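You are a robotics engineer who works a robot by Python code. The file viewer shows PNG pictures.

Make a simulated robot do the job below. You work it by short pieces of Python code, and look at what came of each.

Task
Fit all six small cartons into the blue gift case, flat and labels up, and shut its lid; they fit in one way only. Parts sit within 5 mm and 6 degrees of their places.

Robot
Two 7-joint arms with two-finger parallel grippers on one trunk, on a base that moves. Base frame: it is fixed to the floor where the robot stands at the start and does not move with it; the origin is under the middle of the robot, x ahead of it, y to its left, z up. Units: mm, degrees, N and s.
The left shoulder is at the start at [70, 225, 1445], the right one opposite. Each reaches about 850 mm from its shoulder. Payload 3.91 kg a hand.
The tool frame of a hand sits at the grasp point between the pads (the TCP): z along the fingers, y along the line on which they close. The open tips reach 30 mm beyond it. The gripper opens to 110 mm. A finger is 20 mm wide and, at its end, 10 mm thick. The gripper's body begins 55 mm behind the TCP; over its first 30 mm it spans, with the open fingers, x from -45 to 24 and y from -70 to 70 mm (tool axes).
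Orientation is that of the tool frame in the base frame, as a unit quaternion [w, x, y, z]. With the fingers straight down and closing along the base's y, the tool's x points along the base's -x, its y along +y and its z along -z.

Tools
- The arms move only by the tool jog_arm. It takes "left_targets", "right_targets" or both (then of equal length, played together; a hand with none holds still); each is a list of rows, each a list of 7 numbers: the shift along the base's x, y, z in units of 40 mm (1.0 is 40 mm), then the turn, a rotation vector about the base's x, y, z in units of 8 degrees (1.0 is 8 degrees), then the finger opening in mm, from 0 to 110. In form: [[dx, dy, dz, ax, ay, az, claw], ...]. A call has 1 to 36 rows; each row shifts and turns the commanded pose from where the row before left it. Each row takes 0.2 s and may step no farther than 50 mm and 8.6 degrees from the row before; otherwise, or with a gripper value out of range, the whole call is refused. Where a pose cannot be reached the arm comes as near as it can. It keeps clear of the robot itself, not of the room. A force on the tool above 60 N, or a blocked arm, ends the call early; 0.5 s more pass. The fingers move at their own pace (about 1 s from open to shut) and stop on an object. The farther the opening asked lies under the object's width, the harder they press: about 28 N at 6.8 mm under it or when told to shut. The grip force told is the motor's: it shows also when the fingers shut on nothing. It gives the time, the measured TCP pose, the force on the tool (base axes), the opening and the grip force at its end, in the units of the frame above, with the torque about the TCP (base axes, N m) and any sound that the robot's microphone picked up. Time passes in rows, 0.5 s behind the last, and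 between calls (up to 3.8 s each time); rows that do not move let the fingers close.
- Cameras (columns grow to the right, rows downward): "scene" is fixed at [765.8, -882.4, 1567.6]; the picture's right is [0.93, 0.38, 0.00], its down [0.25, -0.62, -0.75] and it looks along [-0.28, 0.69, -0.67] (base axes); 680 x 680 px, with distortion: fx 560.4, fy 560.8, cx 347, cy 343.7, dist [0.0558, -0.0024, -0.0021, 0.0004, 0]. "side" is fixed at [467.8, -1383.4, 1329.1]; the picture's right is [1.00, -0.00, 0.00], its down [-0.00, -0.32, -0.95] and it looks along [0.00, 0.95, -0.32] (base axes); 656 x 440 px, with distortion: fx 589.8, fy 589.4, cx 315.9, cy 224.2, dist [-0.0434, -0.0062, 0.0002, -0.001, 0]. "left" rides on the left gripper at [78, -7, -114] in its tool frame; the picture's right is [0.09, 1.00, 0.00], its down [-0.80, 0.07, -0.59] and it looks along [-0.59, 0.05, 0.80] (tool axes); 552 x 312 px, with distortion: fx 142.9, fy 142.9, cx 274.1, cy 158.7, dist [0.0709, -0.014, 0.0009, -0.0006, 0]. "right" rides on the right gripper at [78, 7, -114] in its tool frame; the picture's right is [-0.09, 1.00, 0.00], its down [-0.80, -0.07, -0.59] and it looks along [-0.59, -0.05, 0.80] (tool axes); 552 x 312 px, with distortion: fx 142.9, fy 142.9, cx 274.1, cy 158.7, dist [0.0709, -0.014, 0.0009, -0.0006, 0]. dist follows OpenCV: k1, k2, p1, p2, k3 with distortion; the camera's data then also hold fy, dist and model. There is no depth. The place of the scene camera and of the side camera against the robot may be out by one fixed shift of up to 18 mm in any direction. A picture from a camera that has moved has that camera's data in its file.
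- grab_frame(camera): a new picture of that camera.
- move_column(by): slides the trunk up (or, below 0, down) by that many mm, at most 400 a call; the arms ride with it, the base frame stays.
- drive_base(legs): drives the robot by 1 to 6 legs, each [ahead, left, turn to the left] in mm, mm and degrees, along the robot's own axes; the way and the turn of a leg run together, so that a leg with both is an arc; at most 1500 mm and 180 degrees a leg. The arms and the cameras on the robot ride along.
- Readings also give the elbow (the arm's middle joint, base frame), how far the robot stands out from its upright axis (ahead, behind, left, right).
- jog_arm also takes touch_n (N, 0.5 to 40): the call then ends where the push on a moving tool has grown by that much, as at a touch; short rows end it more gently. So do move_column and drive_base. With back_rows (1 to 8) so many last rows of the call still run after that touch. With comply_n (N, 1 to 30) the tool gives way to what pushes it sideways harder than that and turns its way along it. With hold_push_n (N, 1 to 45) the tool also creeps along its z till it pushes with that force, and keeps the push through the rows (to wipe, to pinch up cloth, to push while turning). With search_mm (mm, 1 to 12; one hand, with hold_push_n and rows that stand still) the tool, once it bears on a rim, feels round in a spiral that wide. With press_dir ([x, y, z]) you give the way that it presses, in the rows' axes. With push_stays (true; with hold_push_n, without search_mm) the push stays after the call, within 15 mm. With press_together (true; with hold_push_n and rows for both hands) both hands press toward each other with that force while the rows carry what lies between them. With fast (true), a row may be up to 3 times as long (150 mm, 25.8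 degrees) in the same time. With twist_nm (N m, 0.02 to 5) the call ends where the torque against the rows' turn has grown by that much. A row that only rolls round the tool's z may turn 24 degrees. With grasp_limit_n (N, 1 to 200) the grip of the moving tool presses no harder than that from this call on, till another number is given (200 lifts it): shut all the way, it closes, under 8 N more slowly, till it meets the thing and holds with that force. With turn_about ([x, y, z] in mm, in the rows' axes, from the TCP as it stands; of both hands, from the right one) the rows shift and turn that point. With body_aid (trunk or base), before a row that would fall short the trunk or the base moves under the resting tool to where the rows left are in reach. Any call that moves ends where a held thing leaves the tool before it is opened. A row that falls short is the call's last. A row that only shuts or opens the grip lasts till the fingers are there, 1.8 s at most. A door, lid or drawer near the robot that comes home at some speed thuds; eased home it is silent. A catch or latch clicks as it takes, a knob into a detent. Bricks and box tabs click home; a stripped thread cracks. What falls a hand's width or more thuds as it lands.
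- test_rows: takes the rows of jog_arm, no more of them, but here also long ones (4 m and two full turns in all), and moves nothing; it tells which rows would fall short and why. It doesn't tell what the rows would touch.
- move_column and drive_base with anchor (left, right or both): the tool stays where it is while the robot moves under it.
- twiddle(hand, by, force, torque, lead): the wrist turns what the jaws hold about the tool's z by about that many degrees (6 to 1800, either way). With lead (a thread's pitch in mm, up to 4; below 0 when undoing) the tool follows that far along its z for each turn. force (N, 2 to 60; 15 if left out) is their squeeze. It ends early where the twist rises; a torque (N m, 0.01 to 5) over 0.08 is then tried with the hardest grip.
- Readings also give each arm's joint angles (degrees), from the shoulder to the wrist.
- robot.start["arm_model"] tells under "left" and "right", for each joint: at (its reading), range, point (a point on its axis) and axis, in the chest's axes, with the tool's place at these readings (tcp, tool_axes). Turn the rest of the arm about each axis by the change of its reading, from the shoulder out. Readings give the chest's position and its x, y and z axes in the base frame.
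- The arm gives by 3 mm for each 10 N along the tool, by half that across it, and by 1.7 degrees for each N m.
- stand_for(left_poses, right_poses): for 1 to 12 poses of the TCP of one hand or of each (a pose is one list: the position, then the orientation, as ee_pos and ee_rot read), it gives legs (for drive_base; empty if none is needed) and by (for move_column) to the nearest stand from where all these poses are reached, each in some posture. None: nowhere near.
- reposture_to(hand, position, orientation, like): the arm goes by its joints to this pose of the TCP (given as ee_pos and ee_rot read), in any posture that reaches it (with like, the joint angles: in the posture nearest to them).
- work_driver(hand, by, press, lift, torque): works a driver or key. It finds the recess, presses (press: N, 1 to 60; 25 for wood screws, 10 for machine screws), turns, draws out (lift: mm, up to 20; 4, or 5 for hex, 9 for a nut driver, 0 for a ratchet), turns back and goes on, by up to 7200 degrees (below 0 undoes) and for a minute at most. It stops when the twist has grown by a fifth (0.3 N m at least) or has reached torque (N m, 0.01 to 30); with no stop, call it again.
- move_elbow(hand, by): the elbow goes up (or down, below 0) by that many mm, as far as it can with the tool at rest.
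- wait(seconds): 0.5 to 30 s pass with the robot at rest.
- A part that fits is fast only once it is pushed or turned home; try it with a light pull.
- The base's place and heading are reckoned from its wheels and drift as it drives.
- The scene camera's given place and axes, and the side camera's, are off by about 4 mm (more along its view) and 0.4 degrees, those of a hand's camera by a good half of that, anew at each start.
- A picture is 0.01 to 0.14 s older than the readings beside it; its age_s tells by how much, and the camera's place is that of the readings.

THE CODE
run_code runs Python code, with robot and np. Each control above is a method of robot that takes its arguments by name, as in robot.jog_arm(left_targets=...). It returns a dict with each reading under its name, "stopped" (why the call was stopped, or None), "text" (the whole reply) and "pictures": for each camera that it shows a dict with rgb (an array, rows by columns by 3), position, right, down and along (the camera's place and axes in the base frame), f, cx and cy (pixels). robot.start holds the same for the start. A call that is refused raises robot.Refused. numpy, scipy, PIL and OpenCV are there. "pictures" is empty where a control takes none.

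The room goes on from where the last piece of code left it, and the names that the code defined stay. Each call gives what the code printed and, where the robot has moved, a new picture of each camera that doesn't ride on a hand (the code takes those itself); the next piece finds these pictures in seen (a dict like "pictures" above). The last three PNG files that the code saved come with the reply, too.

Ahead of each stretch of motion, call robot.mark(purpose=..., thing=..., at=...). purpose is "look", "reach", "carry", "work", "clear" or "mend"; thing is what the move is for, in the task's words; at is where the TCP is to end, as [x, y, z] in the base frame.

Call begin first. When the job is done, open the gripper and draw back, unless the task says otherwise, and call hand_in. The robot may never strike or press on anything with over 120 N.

Request:
begin()

```text
The code runs in /workdir/runs/start0.
time: 0.0
left_ee_pos: [494.4, 319.9, 1015.0]
left_ee_rot: [0.001, 0.0, 1.0, -0.001]
left_ft_force: [0.7, -0.8, -0.3]
left_moment: [0.0, 0.0, -0.02]
left_gripper_width: 109.9
left_grasp_force: 0.1
left_joint angles: [13.7, 10.5, -4.3, 86.1, 51.0, -104.5, -48.4]
left_elbow: [158.8, 277.4, 1162.9]
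right_ee_pos: [363.8, -93.4, 1015.7]
right_ee_rot: [0.0, 0.0, 1.0, 0.0]
right_ft_force: [0.4, 0.4, -0.4]
right_moment: [-0.02, 0.01, -0.01]
right_gripper_width: 110.3
right_grasp_force: 0.1
right_joint angles: [-9.5, 5.2, -25.0, 113.7, 2.7, -102.8, 22.8]
right_elbow: [38.2, -242.9, 1146.5]
trunk travel left (down, up): [-940.0, 0.0]
robot x, y, heading: [2.0, -2.7, -0.0]
stands out: [548.0, 265.0, 389.0, 308.0]
chest position: [4.5, 1.0, 1445.8]
chest axes: [[1.0, 0.0, -0.0029], [0.0, 1.0, -0.0006], [0.0029, 0.0006, 1.0]]
at 0 s; pictures: scene, side
```

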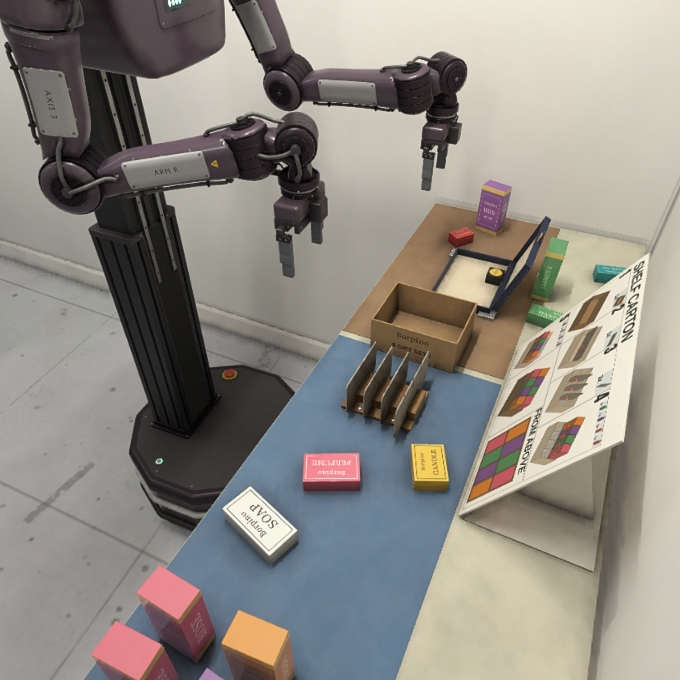

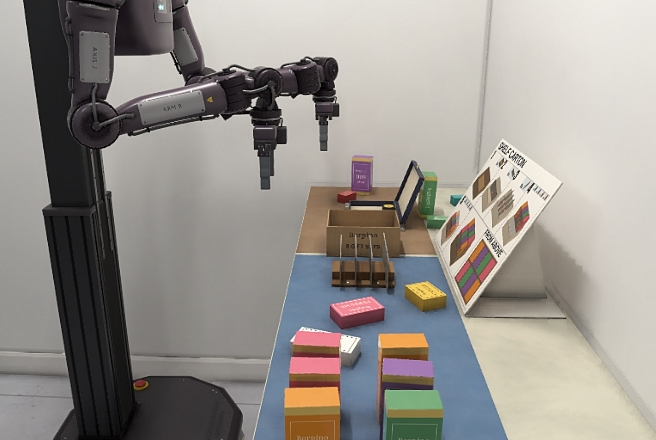

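```python
from PIL import Image
import cv2, json
print(robot.start.keys())
print(robot.start['arm_model'])
P={}
for c in ['scene','side','left','right']:
    r=robot.grab_frame(camera=c)
    print(r.keys())
    p=r['pictures'][c]; P[c]=p
    print(c,{k:v for k,v in p.items() if k!='rgb'})
def save(img,name,s=1,box=None):
    if box is not None:
        img=img[box[1]:box[3],box[0]:box[2]]
    im=cv2.resize(img,None,fx=s,fy=s,interpolation=cv2.INTER_CUBIC)
    Image.fromarray(im).save(name)
save(P['left']['rgb'],'l.png',2.5)
save(P['right']['rgb'],'r.png',2.5)
save(P['scene']['rgb'],'s.png',4,(400,160,680,400))
```

```text
dict_keys(['stopped', 'text', 'time', 'left_ee_pos', 'left_ee_rot', 'left_ft_force', 'left_moment', 'left_gripper_width', 'left_grasp_force', 'left_joint angles', 'left_elbow', 'right_ee_pos', 'right_ee_rot', 'right_ft_force', 'right_moment', 'right_gripper_width', 'right_grasp_force', 'right_joint angles', 'right_elbow', 'trunk travel left (down, up)', 'robot x, y, heading', 'stands out', 'chest position', 'chest axes', 'pictures', 'arm_model'])
{'left': {'at': [13.73, 10.49, -4.28, 86.14, 50.99, -104.48, -48.35], 'range': [[-66.0, 170.0], [-23.0, 147.0], [-147.0, 147.0], [2.0, 144.0], [-84.0, 84.0], [-115.0, 115.0], [-172.0, 172.0]], 'point': [[65.8, 154.1, 0.5], [65.8, 224.1, 0.5], [87.0, 240.5, -85.4], [156.0, 277.4, -281.3], [440.2, 263.8, -254.6], [488.3, 318.0, -235.6], [488.6, 318.0, -290.6]], 'axis': [[0.0, -1.0, -0.0006], [0.9707, -0.0002, 0.2401], [-0.2361, -0.1827, 0.9544], [-0.0288, -0.9804, -0.1948], [-0.1702, -0.1872, 0.9675], [0.7472, -0.6646, 0.0029], [-0.0042, -0.0004, 1.0]], 'slides': [False, False, False, False, False, False, False], 'tcp': [489.1, 318.1, -425.6], 'tool_axes': [[-1.0, 0.0, -0.0042], [0.0, 1.0, 0.0004], [0.0042, 0.0004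, -1.0]]}, 'right': {'at': [-9.5, 5.2, -25.0, 113.69, 2.72, -102.81, 22.84], 'range': [[-66.0, 170.0], [-23.0, 147.0], [-147.0, 147.0], [2.0, 144.0], [-84.0, 84.0], [-115.0, 115.0], [-172.0, 172.0]], 'point': [[65.8, -155.9, 0.3], [65.8, -225.9, 0.2], [51.2, -234.0, -88.2], [35.1, -244.5, -298.3], [289.5, -122.6, -253.4], [356.8, -94.2, -236.4], [357.1, -94.2, -291.4]], 'axis': [[0.0, -1.0, -0.0006], [-0.9868, -0.0001, 0.1622], [-0.1615, -0.09, -0.9828], [0.4304, -0.9026, 0.0119], [0.209, 0.0868, -0.9741], [0.3882, -0.9216, 0.0012], [0.0047, 0.0007, -1.0]], 'slides': [False, False, False, False, False, False, False], 'tcp': [357.7, -94.1, -426.4], 'tool_axes': [[-1.0, -0.0001, -0.0047], [-0.0001, 1.0, 0.0007], [0.0047, 0.0007, -1.0]]}}
dict_keys(['stopped', 'text', 'taken', 'pictures'])
scene {'position': array([ 765.8, -882.4, 1567.6]), 'right': array([0.9255, 0.3788, 0.    ]), 'down': array([ 0.2519, -0.6154, -0.7469]), 'along': array([-0.2829,  0.6912, -0.665 ]), 'f': 560.4, 'cx': 347.0, 'cy': 343.7, 'fy': 560.8, 'dist': array([ 0.0558, -0.0024, -0.0021,  0.0004,  0.    ]), 'model': 'radial', 'age_s': 0.046}
dict_keys(['stopped', 'text', 'taken', 'pictures'])
side {'position': array([  467.8, -1383.4,  1329.1]), 'right': array([ 1.    , -0.0016,  0.    ]), 'down': array([-5.000e-04, -3.216e-01, -9.469e-01]), 'along': array([ 0.0015,  0.9469, -0.3216]), 'f': 589.8, 'cx': 315.9, 'cy': 224.2, 'fy': 589.4, 'dist': array([-0.0434, -0.0062,  0.0002, -0.001 ,  0.    ]), 'model': 'radial', 'age_s': 0.015}
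dict_keys(['stopped', 'text', 'taken', 'pictures'])
left {'position': array([ 417.5,  311.9, 1130.7]), 'right': array([-0.0876,  0.9961, -0.001 ]), 'down': array([0.801 , 0.071 , 0.5944]), 'along': array([ 0.5922,  0.0513, -0.8041]), 'f': 142.9, 'cx': 274.1, 'cy': 158.7, 'fy': 142.9, 'dist': array([ 0.0709, -0.014 ,  0.0009, -0.0006,  0.    ]), 'model': 'radial', 'age_s': 0.028}
dict_keys(['stopped', 'text', 'taken', 'pictures'])
right {'position': array([ 284.4,  -84.6, 1129.4]), 'right': array([ 0.0875,  0.9961, -0.0019]), 'down': array([ 0.8026, -0.0693,  0.5925]), 'along': array([ 0.5901, -0.0533, -0.8056]), 'f': 142.9, 'cx': 274.1, 'cy': 158.7, 'fy': 142.9, 'dist': array([ 0.0709, -0.014 ,  0.0009, -0.0006,  0.    ]), 'model': 'radial', 'age_s': 0.036}
at 0 s; pictures: l.png, r.png, s.png
```

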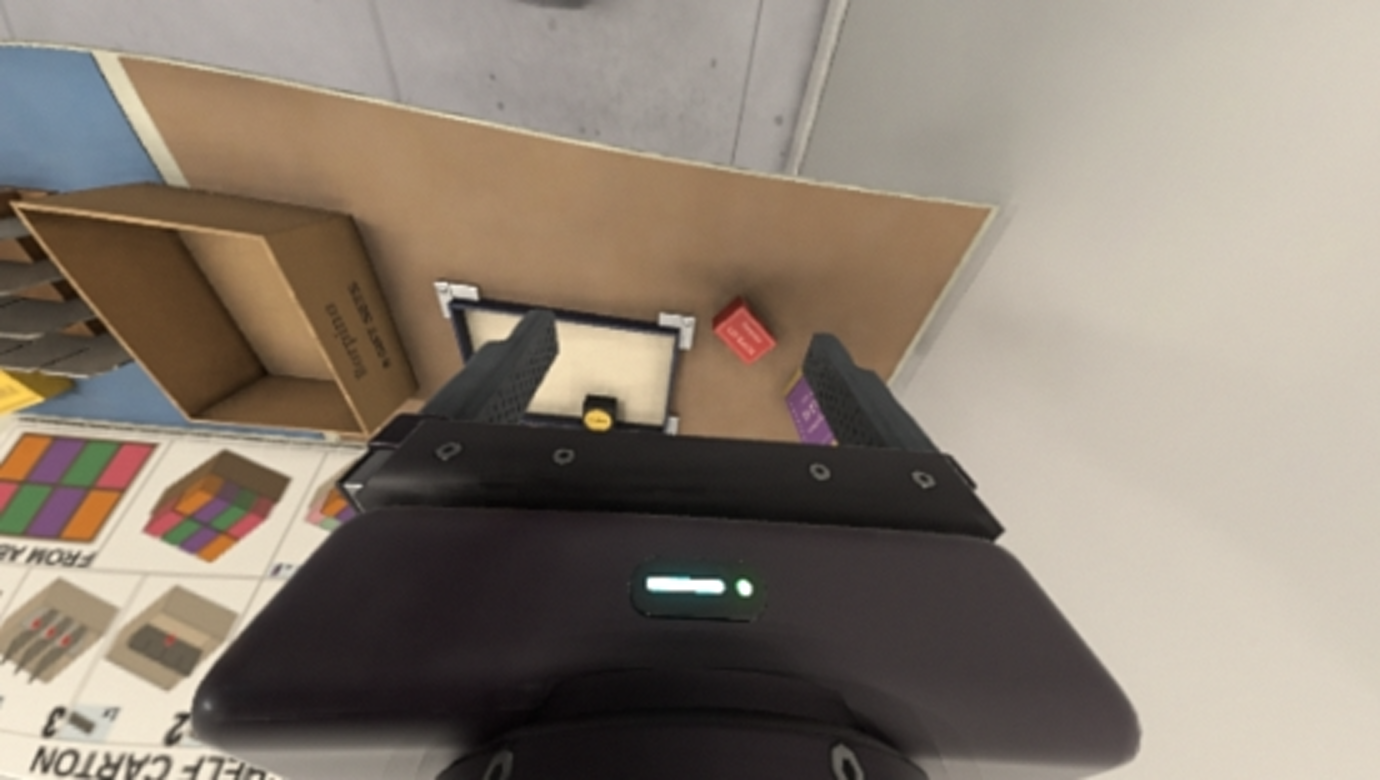

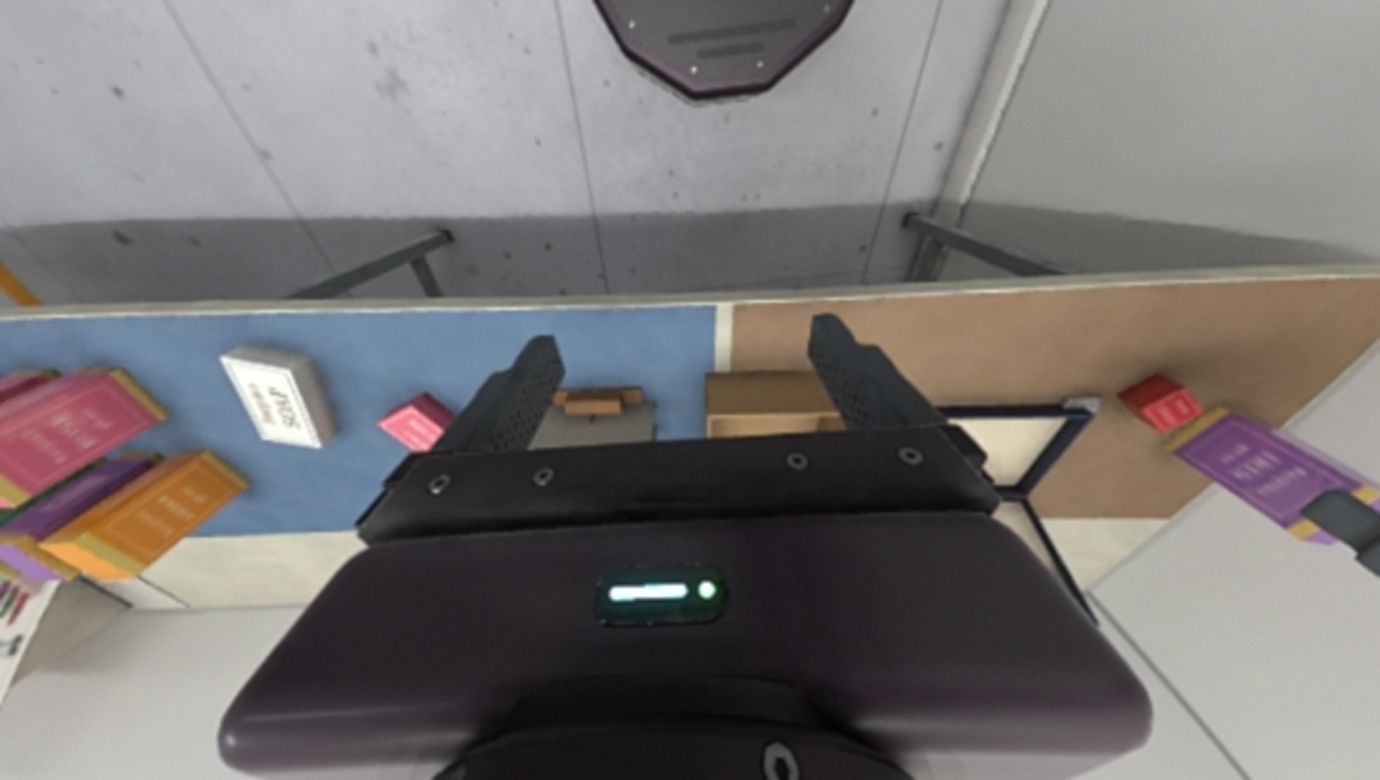

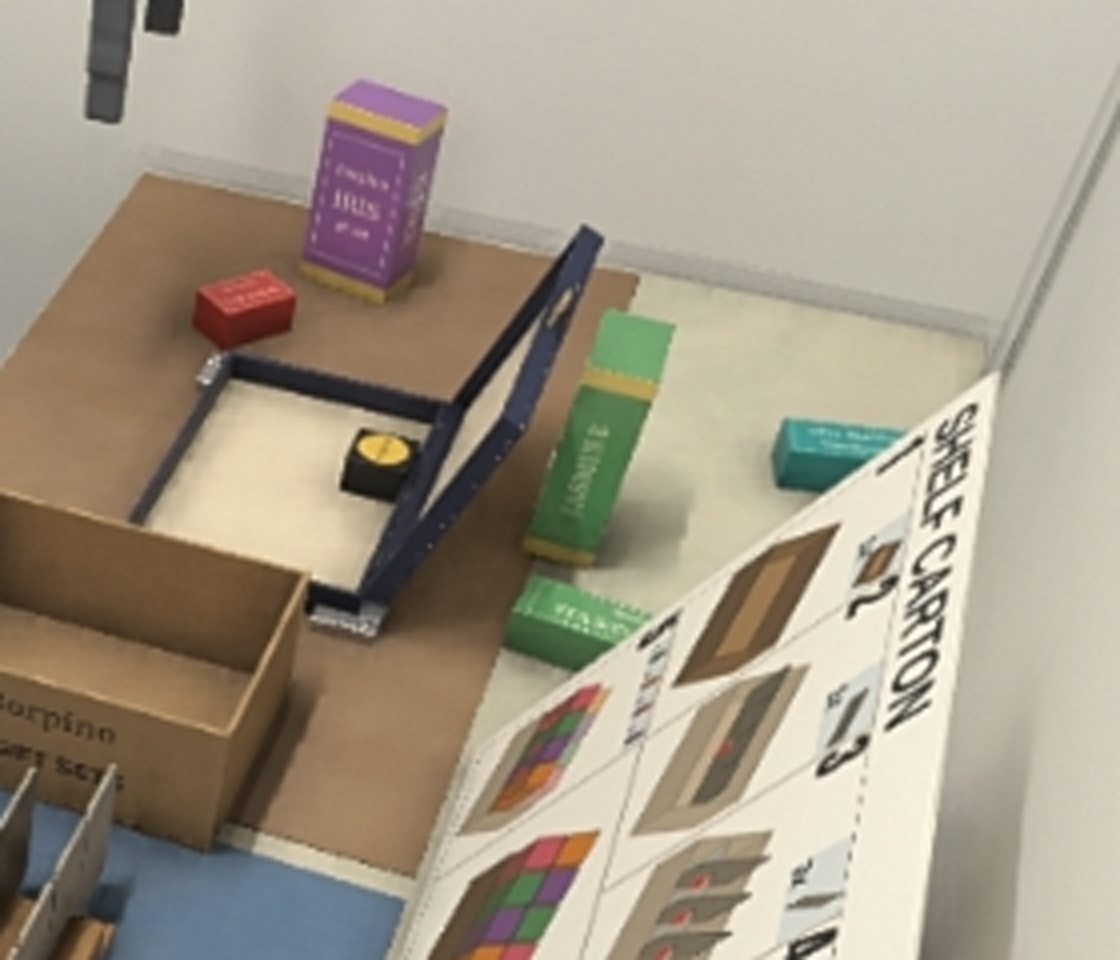

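```python
def multi(c,n=8):
    fr=[robot.grab_frame(camera=c)['pictures'][c] for i in range(n)]
    p=dict(fr[-1]); p['rgb']=np.clip(np.mean([f['rgb'].astype(float) for f in fr],0)+0.5,0,255).astype(np.uint8)
    return p
P0={c:multi(c) for c in ['scene','side','left','right']}
save(P0['scene']['rgb'],'a.png',4,(200,400,480,600))
save(P0['side']['rgb'],'b.png',5,(280,130,520,400))
save(P0['left']['rgb'],'c.png',8,(160,90,350,200))
```

```text
at 0 s; pictures: a.png, b.png, c.png
```

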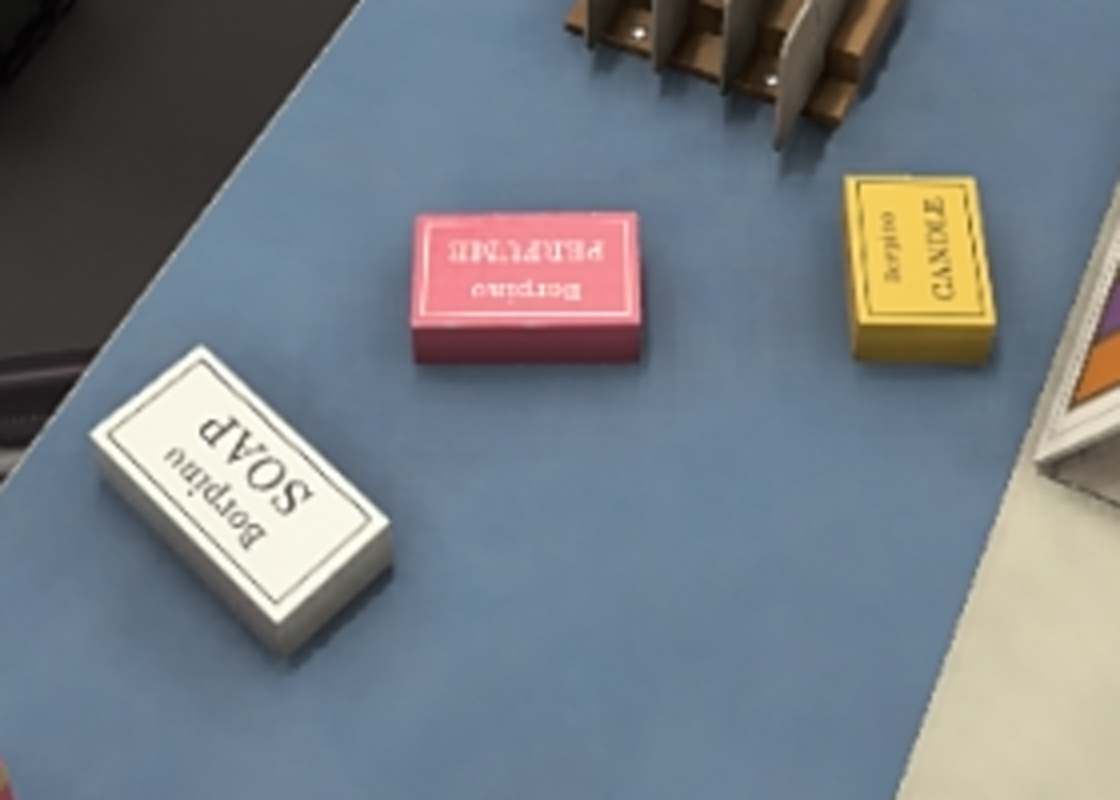

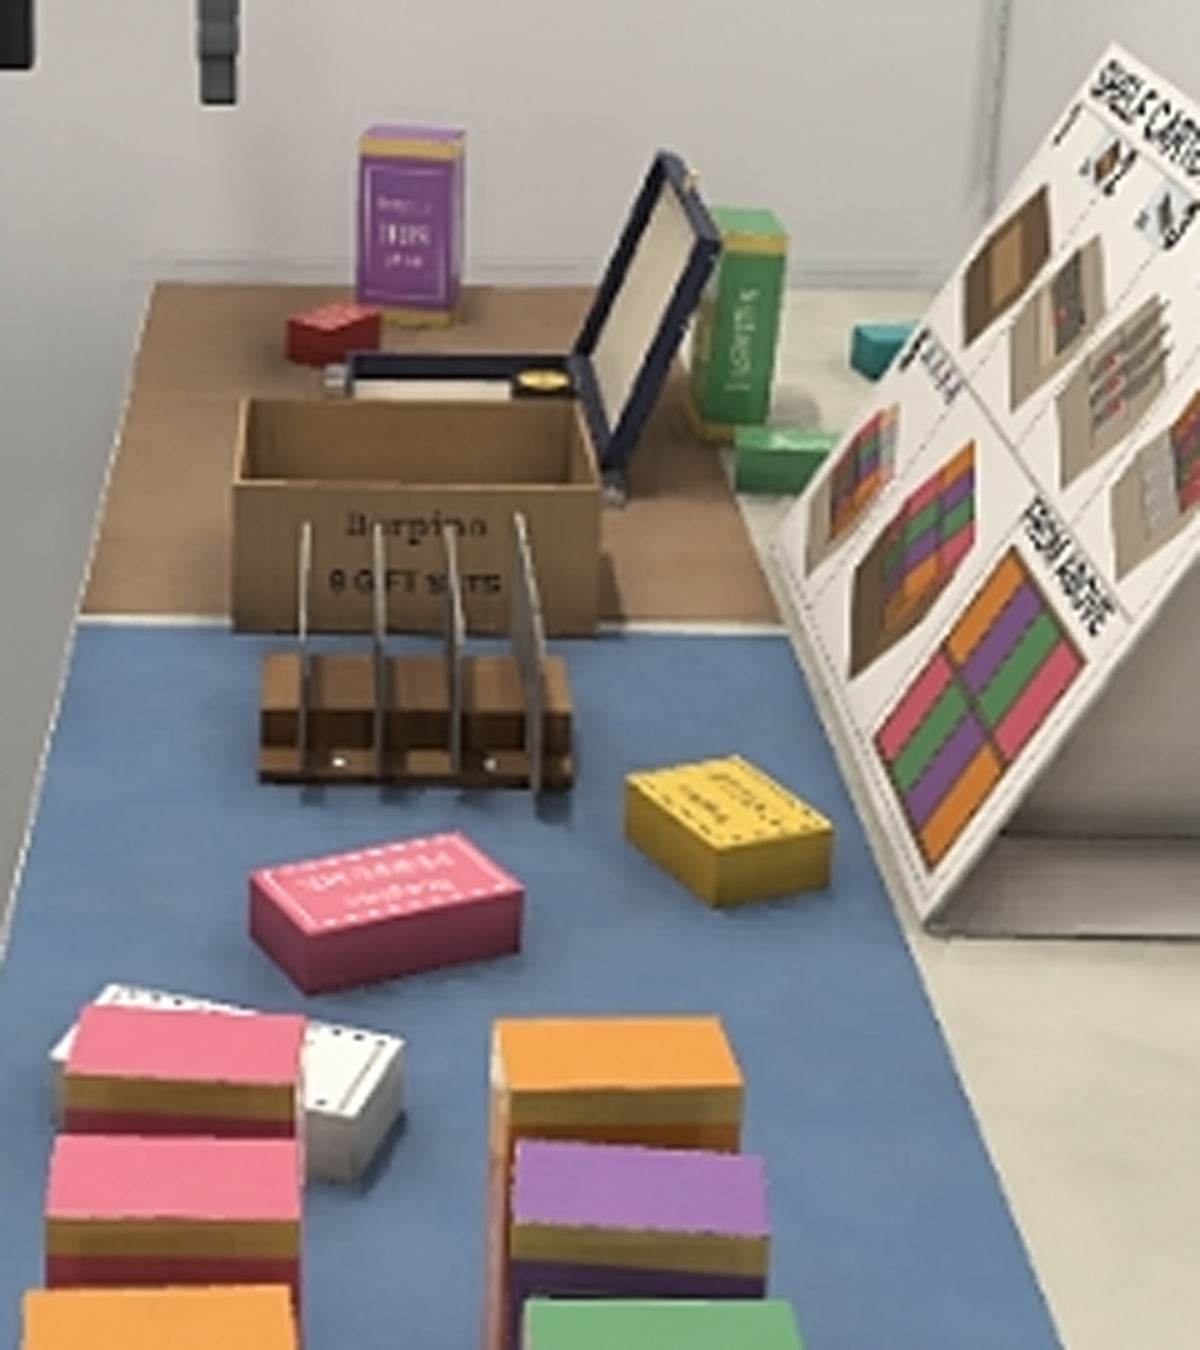

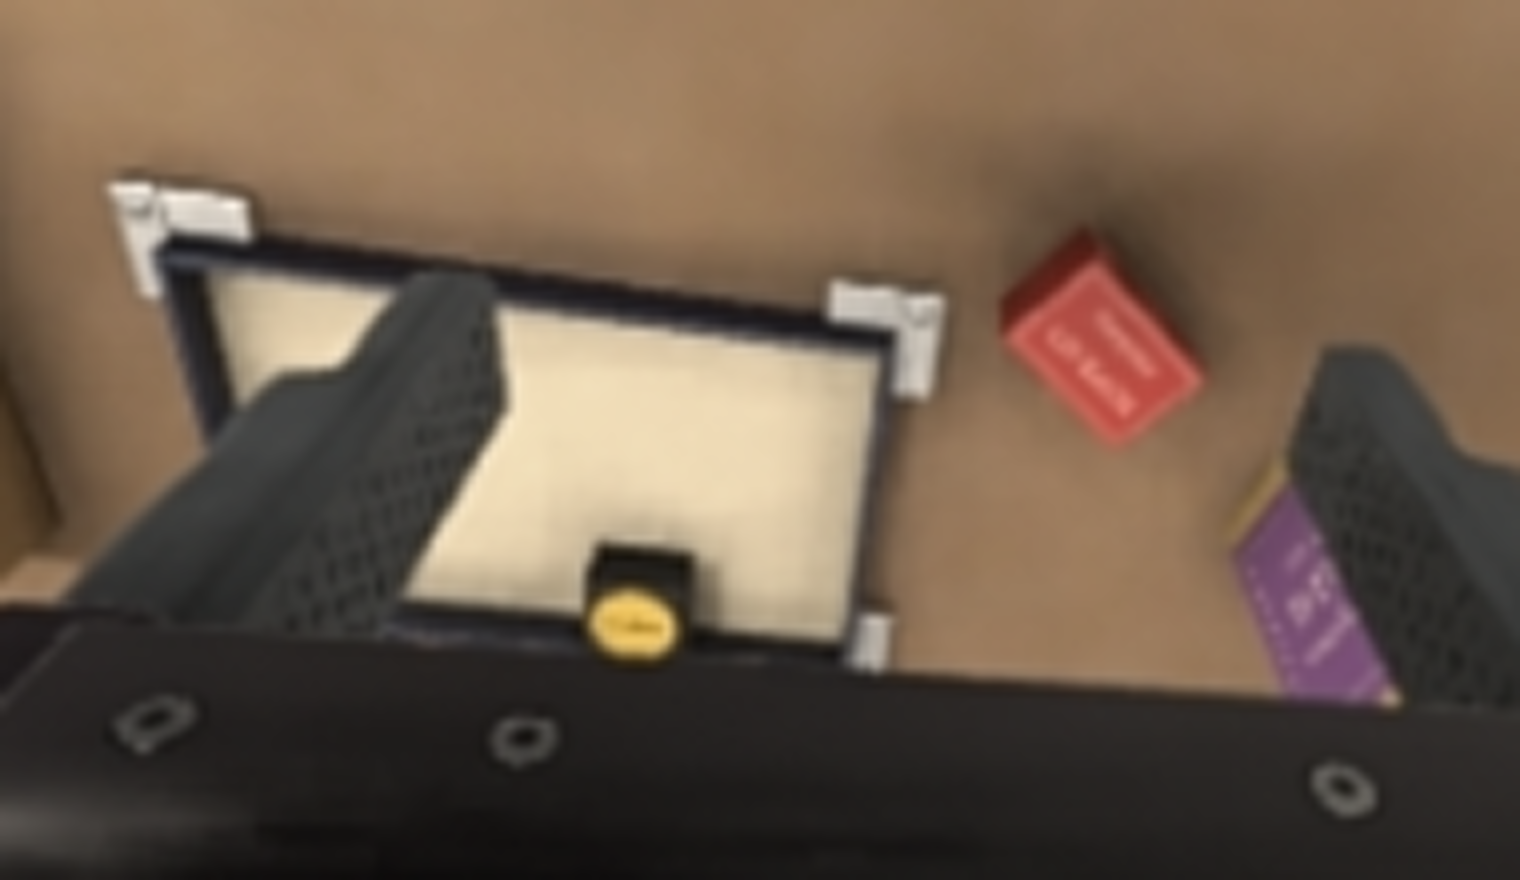

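```python
def Kd(p):
    return np.array([[p['f'],0,p['cx']],[0,p.get('fy',p['f']),p['cy']],[0,0,1.]]),np.array(p['dist'],float)
def Rm(p):
    R=np.array([p['right'],p['down'],p['along']],float)
    u,s,vt=np.linalg.svd(R); return u@vt
def proj(p,X):
    X=np.atleast_2d(np.array(X,float)); K,d=Kd(p)
    Xc=(X-p['position'])@Rm(p).T
    uv,_=cv2.projectPoints(Xc,np.zeros(3),np.zeros(3),K,d)
    return uv.reshape(-1,2)
def ray(p,uv):
    K,d=Kd(p)
    uv=np.atleast_2d(np.array(uv,float))
    n=cv2.undistortPointsIter(uv.reshape(-1,1,2),K,d,None,None,(3,100,1e-9)).reshape(-1,2)
    v=np.c_[n,np.ones(len(n))]@Rm(p)
    return v/np.linalg.norm(v,axis=1)[:,None]
def onz(p,uv,z):
    v=ray(p,uv); t=(z-p['position'][2])/v[:,2]
    return p['position']+v*t[:,None]
def tri(obs):
    A=np.zeros((3,3));b=np.zeros(3)
    for p,uv in obs:
        v=ray(p,uv)[0];M=np.eye(3)-np.outer(v,v);A+=M;b+=M@p['position']
    X=np.linalg.solve(A,b)
    return X,[np.round(proj(p,X)[0]-uv,1) for p,uv in obs]
def un(uv,s,box):
    return (np.array(uv,float)+0.5)/s-0.5+np.array(box[:2])
np.set_printoptions(precision=1,suppress=True,linewidth=150)
A=lambda uv:un(uv,4,(200,400)); B=lambda uv:un(uv,5,(280,130)); C=lambda uv:un(uv,8,(160,90)); S=lambda uv:un(uv,4,(400,160))
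sc,sd,lf,rt=[P0[c] for c in ['scene','side','left','right']]
print('pink top')
for a,b in [((415,214),(250,873)),((638,211),(459,831)),((642,324),(524,888)),((411,326),(308,933))]:
    print(tri([(sc,A(a)),(sd,B(b))]))
print('pink bottom')
for a,b in [((640,360),(521,947)),((415,363),(309,994))]:
    print(tri([(sc,A(a)),(sd,B(b))]))
print('yellow')
for a,b in [((844,175),(625,775)),((975,177),(738,755)),((997,322),(834,829)),((853,323),(717,851)),((855,361),(719,908)),((991,361),(830,885))]:
    print(tri([(sc,A(a)),(sd,B(b))]))
print('white')
for a,b in [((201,345),(108,984)),((391,521),(404,1040)),((279,622),(352,1117)),((90,435),(52,1053)),((285,658),(354,1182))]:
    print(tri([(sc,A(a)),(sd,B(b))]))
```

```text
pink top
(array([ 493. , -396.3,  838.4]), [array([0.9, 1. ]), array([-1. , -0.7])])
(array([ 574.3, -360.2,  837.7]), [array([0.7, 0.8]), array([-0.7, -0.4])])
(array([ 594.4, -408.8,  837.5]), [array([0.4, 0.5]), array([-0.4, -0.3])])
(array([ 513.2, -443.4,  837.6]), [array([0.6, 0.7]), array([-0.6, -0.4])])
pink bottom
(array([ 594. , -408.9,  813.3]), [array([0.5, 0.5]), array([-0.5, -0.3])])
(array([ 513.8, -443.6,  813.3]), [array([0.6, 0.7]), array([-0.7, -0.5])])
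yellow
(array([ 645.1, -312.1,  838.7]), [array([0.5, 0.6]), array([-0.5, -0.3])])
(array([ 694.1, -292.1,  838.1]), [array([0.4, 0.4]), array([-0.4, -0.2])])
(array([ 719.9, -354.5,  835.1]), [array([0.6, 0.6]), array([-0.6, -0.3])])
(array([ 669.9, -378.4,  837.9]), [array([0.8, 0.9]), array([-0.9, -0.5])])
(array([ 672.3, -377.8,  813.5]), [array([0.8, 0.8]), array([-0.8, -0.4])])
(array([ 720.3, -355.6,  811.4]), [array([0.4, 0.4]), array([-0.4, -0.2])])
white
(array([ 443. , -481. ,  837.7]), [array([0.5, 0.6]), array([-0.6, -0.4])])
(array([ 541.9, -519.3,  837.5]), [array([0.6, 0.7]), array([-0.7, -0.4])])
(array([ 522.4, -566.8,  836.8]), [array([0.4, 0.5]), array([-0.5, -0.3])])
(array([ 425.6, -530.6,  839.5]), [array([0.6, 0.7]), array([-0.7, -0.5])])
(array([ 523.2, -567.9,  813.8]), [array([0.5, 0.7]), array([-0.6, -0.4])])
at 0 s; pictures: none, as the robot has not moved
```

```python
save(P0['scene']['rgb'],'a.png',9,(425,205,575,335))
save(P0['scene']['rgb'],'b.png',10,(515,230,645,340))
save(P0['right']['rgb'],'c.png',9,(370,130,520,230))
print('red',tri([(sc,S((195,291))),(lf,C((1002,335)))]))
print('red',tri([(sc,S((225,314))),(lf,C((1002,335)))]))
for z in [805,812,820]:
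  print(z,onz(lf,C([(210,272),(880,352),(843,640),(110,186),(943,296),(1088,230)]),z))
print(onz(lf,C([(1002,335),(1095,262),(1207,380),(1118,451)]),837))
print(onz(sc,S([(195,291),(265,268),(297,292),(225,314)]),837))
```

```text
red (array([541.3, 342.6, 852.8]), [array([ 2.8, -1.3]), array([-1.1, -3.4])])
red (array([555.8, 347.5, 834.4]), [array([ 0.6, -0.3]), array([-0.2, -0.7])])
805 [[573.4 117.6 805. ]
 [580.4 314.5 805. ]
 [700.2 308.8 805. ]
 [550.4  98.  805. ]
 [560.1 332.3 805. ]
 [536.2 372.3 805. ]]
812 [[570.1 121.7 812. ]
 [576.9 314.4 812. ]
 [694.1 308.9 812. ]
 [547.5 102.6 812. ]
 [557.1 331.8 812. ]
 [533.7 371.  812. ]]
820 [[566.2 126.5 820. ]
 [572.9 314.4 820. ]
 [687.1 309.  820. ]
 [544.2 107.9 820. ]
 [553.6 331.3 820. ]
 [530.8 369.5 820. ]]
[[556.2 347.8 837. ]
 [533.1 369.8 837. ]
 [565.1 408.  837. ]
 [590.6 387.4 837. ]]
[[531.4 361.1 837. ]
 [565.3 404.8 837. ]
 [590.6 383.3 837. ]
 [555.5 341.3 837. ]]
at 0 s; pictures: a.png, b.png, c.png
```

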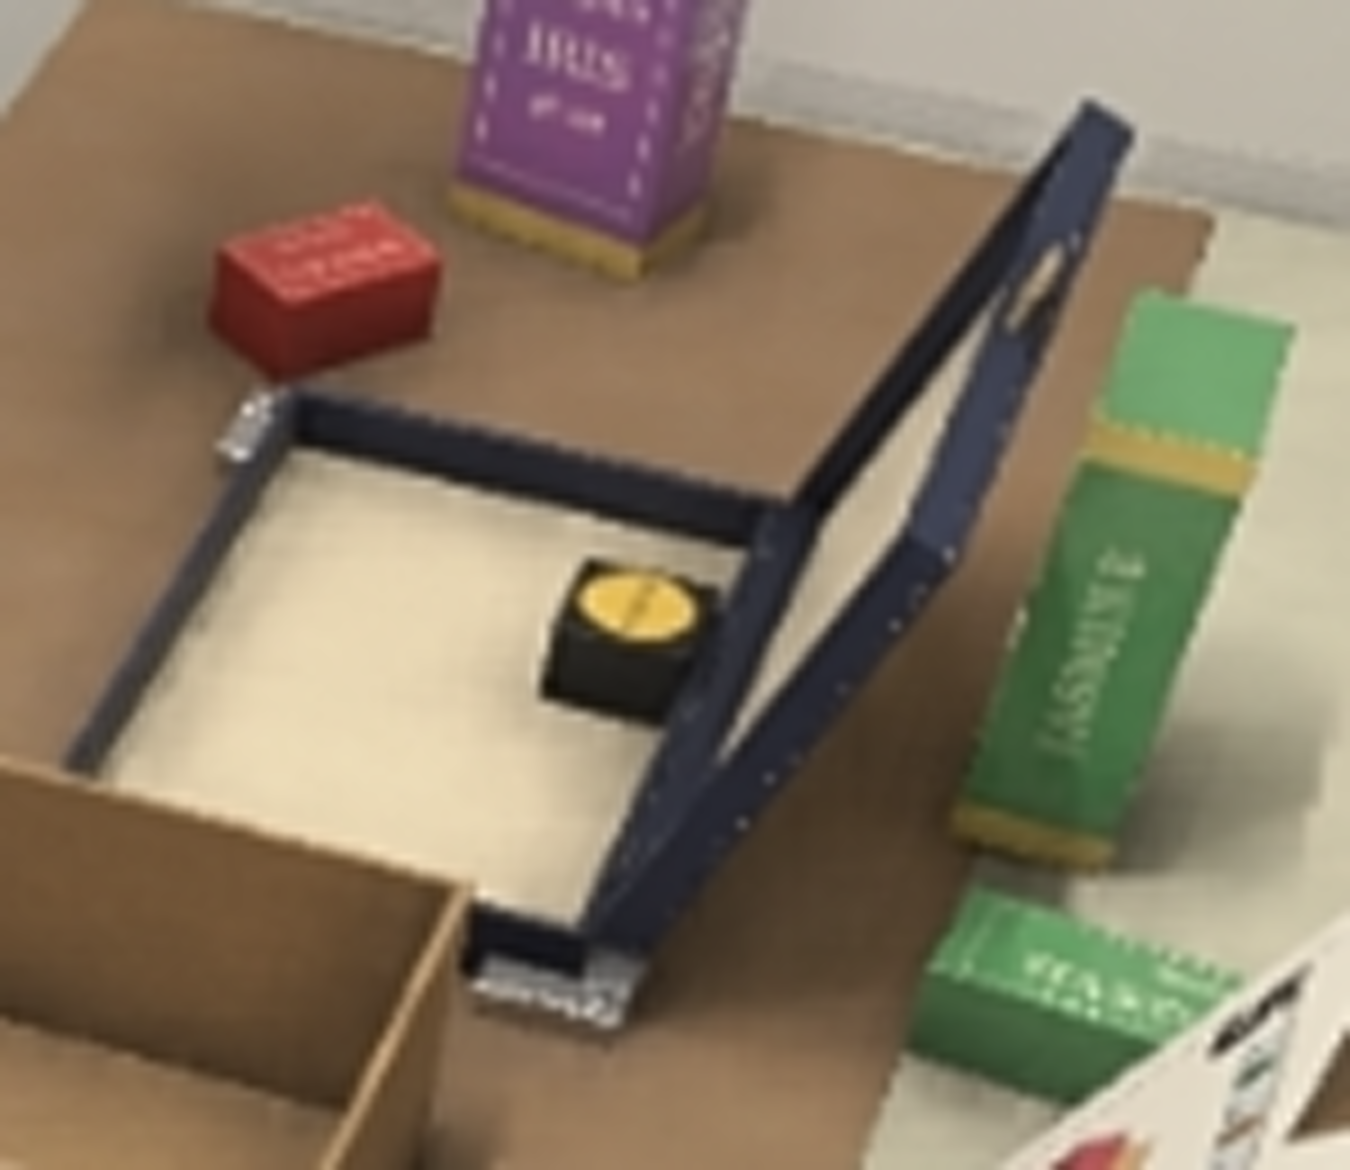

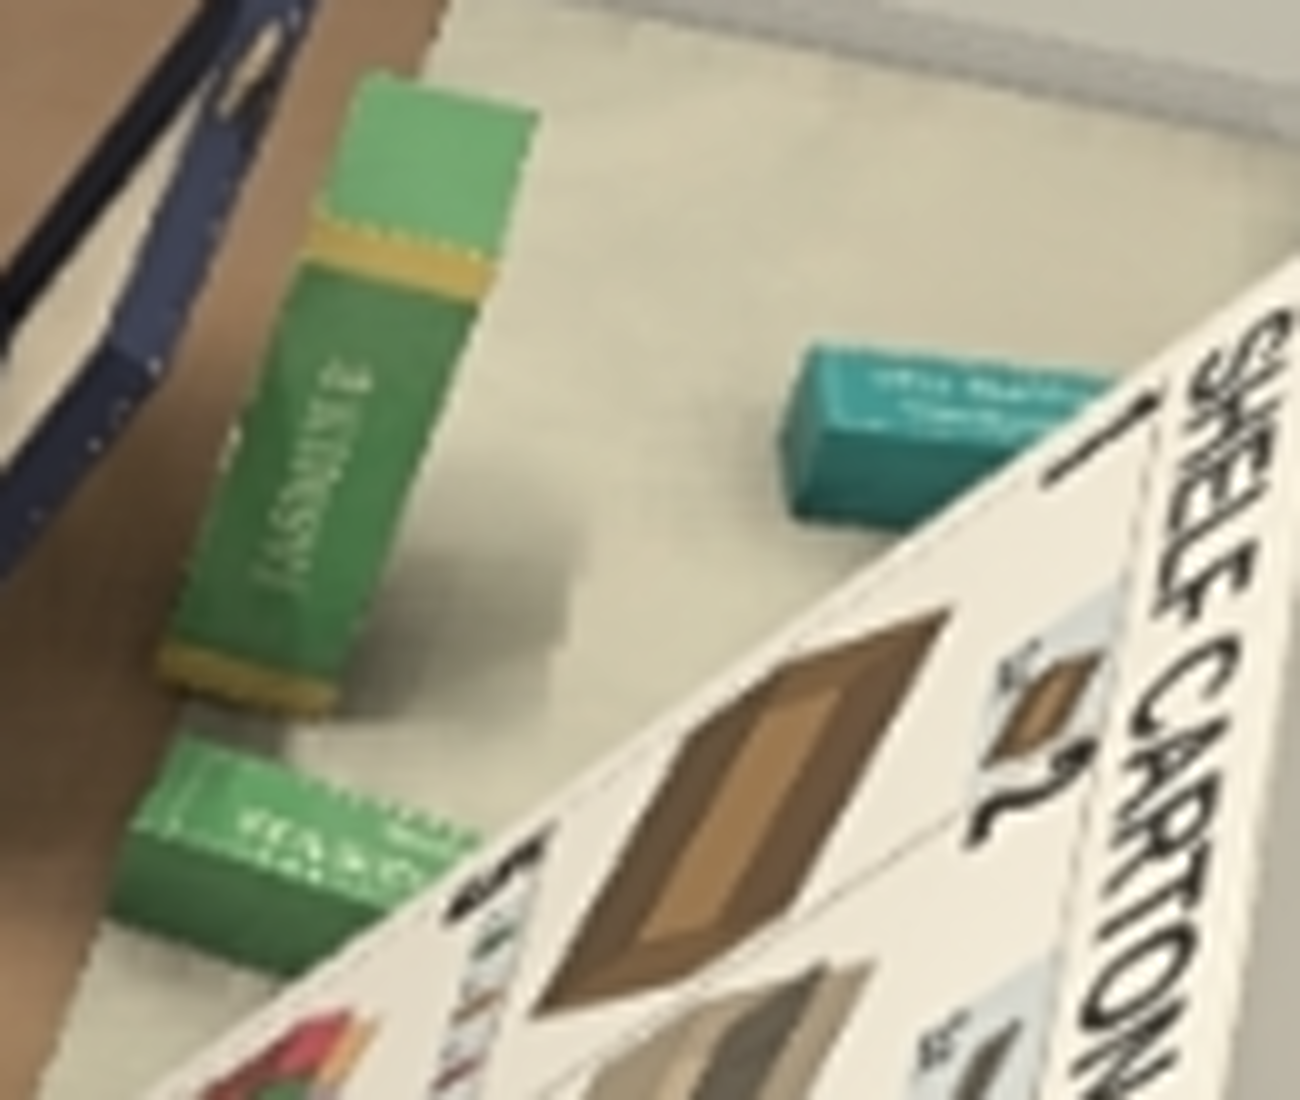

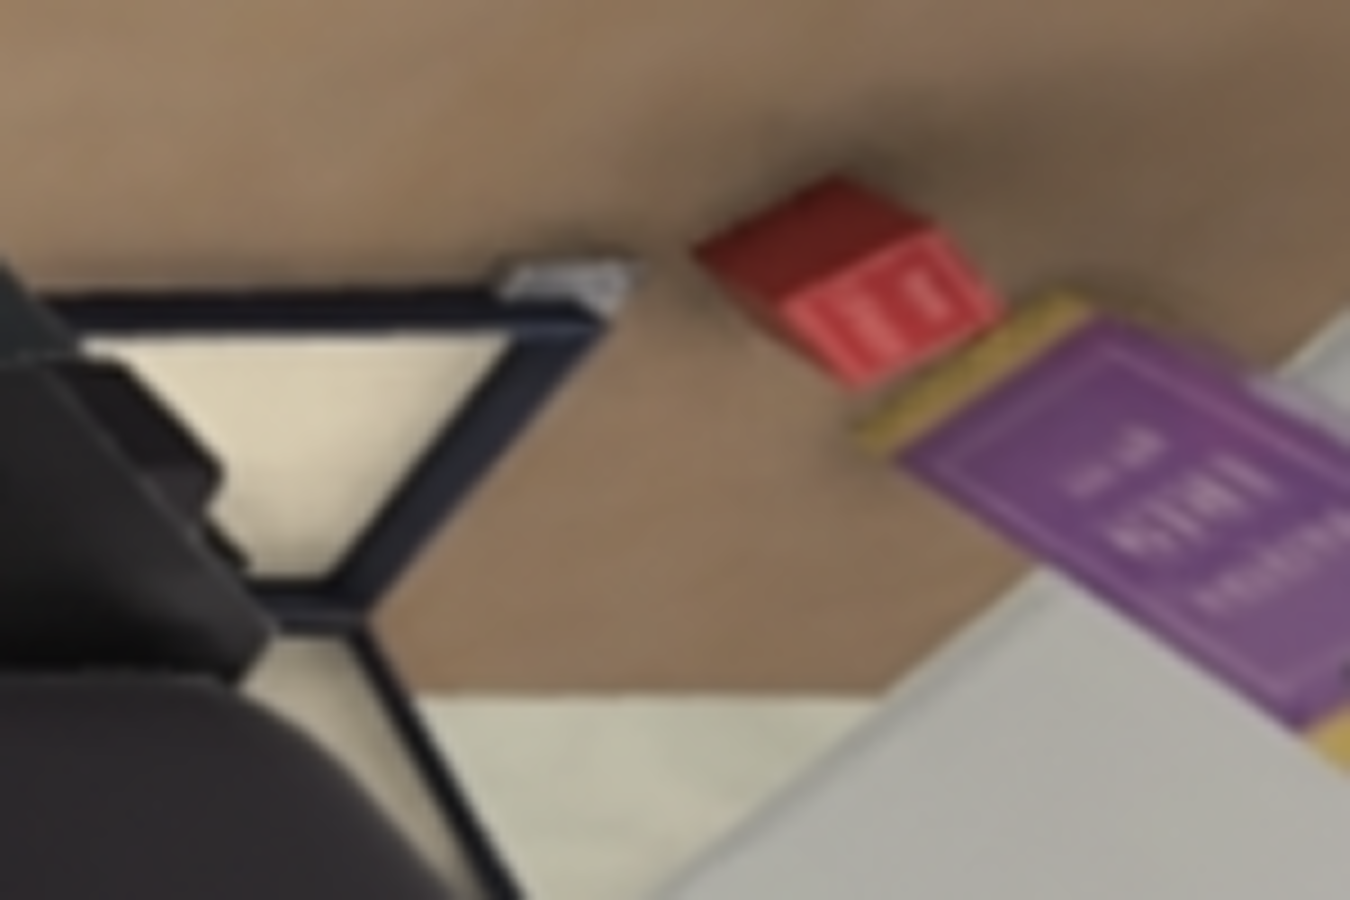

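```python
A2=lambda uv:un(uv,9,(425,205)); B2=lambda uv:un(uv,10,(515,230)); C2=lambda uv:un(uv,9,(370,130))
print('red L-R')
for l,r in [((1002,335),(775,305)),((1095,262),(937,228)),((1207,380),(1005,308)),((1118,451),(855,393)),((1088,230),(838,173))]:
    print(tri([(lf,C(l)),(rt,C2(r))]))
print('floor corner',tri([(lf,C((843,640))),(rt,C2((327,578)))]))
print('teal',onz(sc,B2([(812,345),(818,428),(1120,372),(1020,442)]),837), onz(sc,B2([(795,518),(778,440)]),812))
print('green',onz(sc,B2([(180,735),(133,830),(480,835),(390,910)]),837), onz(sc,B2([(105,915),(298,978)]),812))
print('jasmine',tri([(sc,B2((540,113))),(sd,B((772,209)))]),tri([(sc,B2((497,258))),(sd,B((788,237)))]),onz(sc,B2([(155,680),(325,718)]),812))
print('jasmine top',onz(sc,B2([(365,72),(540,113),(497,258),(315,210)]),930))
print('iris',tri([(sc,S((330,102))),(sd,B((360,138)))]),tri([(sc,S((421,127))),(sd,B((449,143)))]),tri([(sc,S((448,106))),(sd,B((467,130)))]))
print('lid',tri([(sc,A2((1088,100))),(sd,B((663,150)))]),tri([(sc,A2((957,558))),(sd,B((722,243)))]),tri([(sc,A2((1137,128))),(sd,B((682,162)))]))
print('sign top far',tri([(sc,S((998,372))),(sd,B((1113,42)))]))
print('sign bot near',tri([(sc,A((1038,462))),(sd,B((925,925)))]))
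print('sign top near',tri([(sc,(624,441)),(sd,(563,183))]))
print('sign bot far',onz(sd,B((775,545)),814),onz(sc,S((470,760)),814))
print('box',tri([(sc,S((305,573))),(sd,B((585,402)))]),tri([(sc,S((225,735))),(sd,B((603,487)))]),tri([(sc,(372,320)),(sd,B((233,484)))]))
print('case floor',onz(sc,A2([(290,447),(750,547),(575,928),(100,778)]),816))
print('wall',onz(sc,S([(150,172),(990,345)]),812))
print('rack',tri([(sc,(429,361)),(sd,B((518,515)))]))
```

```text
red L-R
(array([561.2, 349.4, 825.3]), [array([ 0.1, -0.2]), array([-0.1,  0.2])])
(array([536.6, 372.1, 826.1]), [array([ 0.1, -0.3]), array([-0.2,  0.3])])
(array([570.4, 412.8, 823.2]), [array([ 0.3, -0.6]), array([-0.4,  0.6])])
(array([597.1, 390.4, 825.5]), [array([ 0. , -0.1]), array([-0.1,  0.1])])
(array([536.9, 373.6, 799.6]), [array([ 0.2, -0.5]), array([-0.3,  0.5])])
floor corner (array([701.2, 308.9, 803.4]), [array([ 0. , -0.1]), array([-0. ,  0.1])])
teal [[879.8 347.  837. ]
 [883.7 312.7 837. ]
 [944.2 360.4 837. ]
 [925.2 323.1 837. ]] [[885.8 314.1 812. ]
 [879.7 345.2 812. ]]
green [[769.8 145.2 837. ]
 [765.8 108.9 837. ]
 [831.7 133.6 837. ]
 [817.9 101.6 837. ]] [[764.9 111.4 812. ]
 [805.  105.4 812. ]]
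jasmine (array([806.7, 256.2, 932.2]), [array([0.5, 0.4]), array([-0.4, -0.2])]) (array([805. , 199.5, 930. ]), [array([0.4, 0.4]), array([-0.4, -0.2])]) [[761.8 198.6 812. ]
 [798.1 198.3 812. ]]
jasmine top [[769.6 265.4 930. ]
 [805.8 261.6 930. ]
 [804.  200.7 930. ]
 [767.4 205.8 930. ]]
iris (array([582.5, 446. , 932. ]), [array([0.3, 0.4]), array([-0.3, -0.2])]) (array([639. , 439.5, 929.6]), [array([0.1, 0.1]), array([-0.1, -0. ])]) (array([651.2, 461.5, 934.1]), [array([0.4, 0.5]), array([-0.4, -0.3])])
lid (array([748.5, 296.4, 958.1]), [array([0.7, 0.7]), array([-0.6, -0.4])]) (array([749.3,  98. , 952.3]), [array([0.4, 0.4]), array([-0.3, -0.2])]) (array([761.1, 303.4, 949.5]), [array([0.7, 0.8]), array([-0.7, -0.4])])
sign top far (array([ 917.1,   13.9, 1072.8]), [array([-0., -0.]), array([0., 0.])])
sign bot near (array([ 747.9, -393.4,  813.7]), [array([0.5, 0.6]), array([-0.5, -0.2])])
sign top near (array([ 898.4, -400. , 1070.6]), [array([0.2, 0.2]), array([-0.2, -0. ])])
sign bot far [[771.4  19.  814. ]] [[764.9  12.3 814. ]]
box (array([669.8,  28. , 889.2]), [array([1.1, 1.2]), array([-1.1, -0.7])]) (array([ 661.9, -102.4,  888.4]), [array([0.8, 0.9]), array([-0.8, -0.5])]) (array([493.8, -90.9, 884.7]), [array([-0., -0.]), array([0., 0.])])
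case floor [[569.9 304.3 816. ]
 [693.7 301.8 816. ]
 [684.9 123.  816. ]
 [563.1 139.1 816. ]]
wall [[453.1 547.9 812. ]
 [992.  517.2 812. ]]
rack (array([ 622.9, -163.5,  891.9]), [array([-2.4, -2.4]), array([2.3, 1.4])])
at 0 s; pictures: none, as the robot has not moved
```

```python
save(P0['right']['rgb'],'a.png',10,(70,120,200,200))
save(P0['right']['rgb'],'b.png',10,(200,110,340,185))
save(P0['left']['rgb'],'c.png',7,(0,10,200,190))
```

```text
at 0 s; pictures: a.png, b.png, c.png
```

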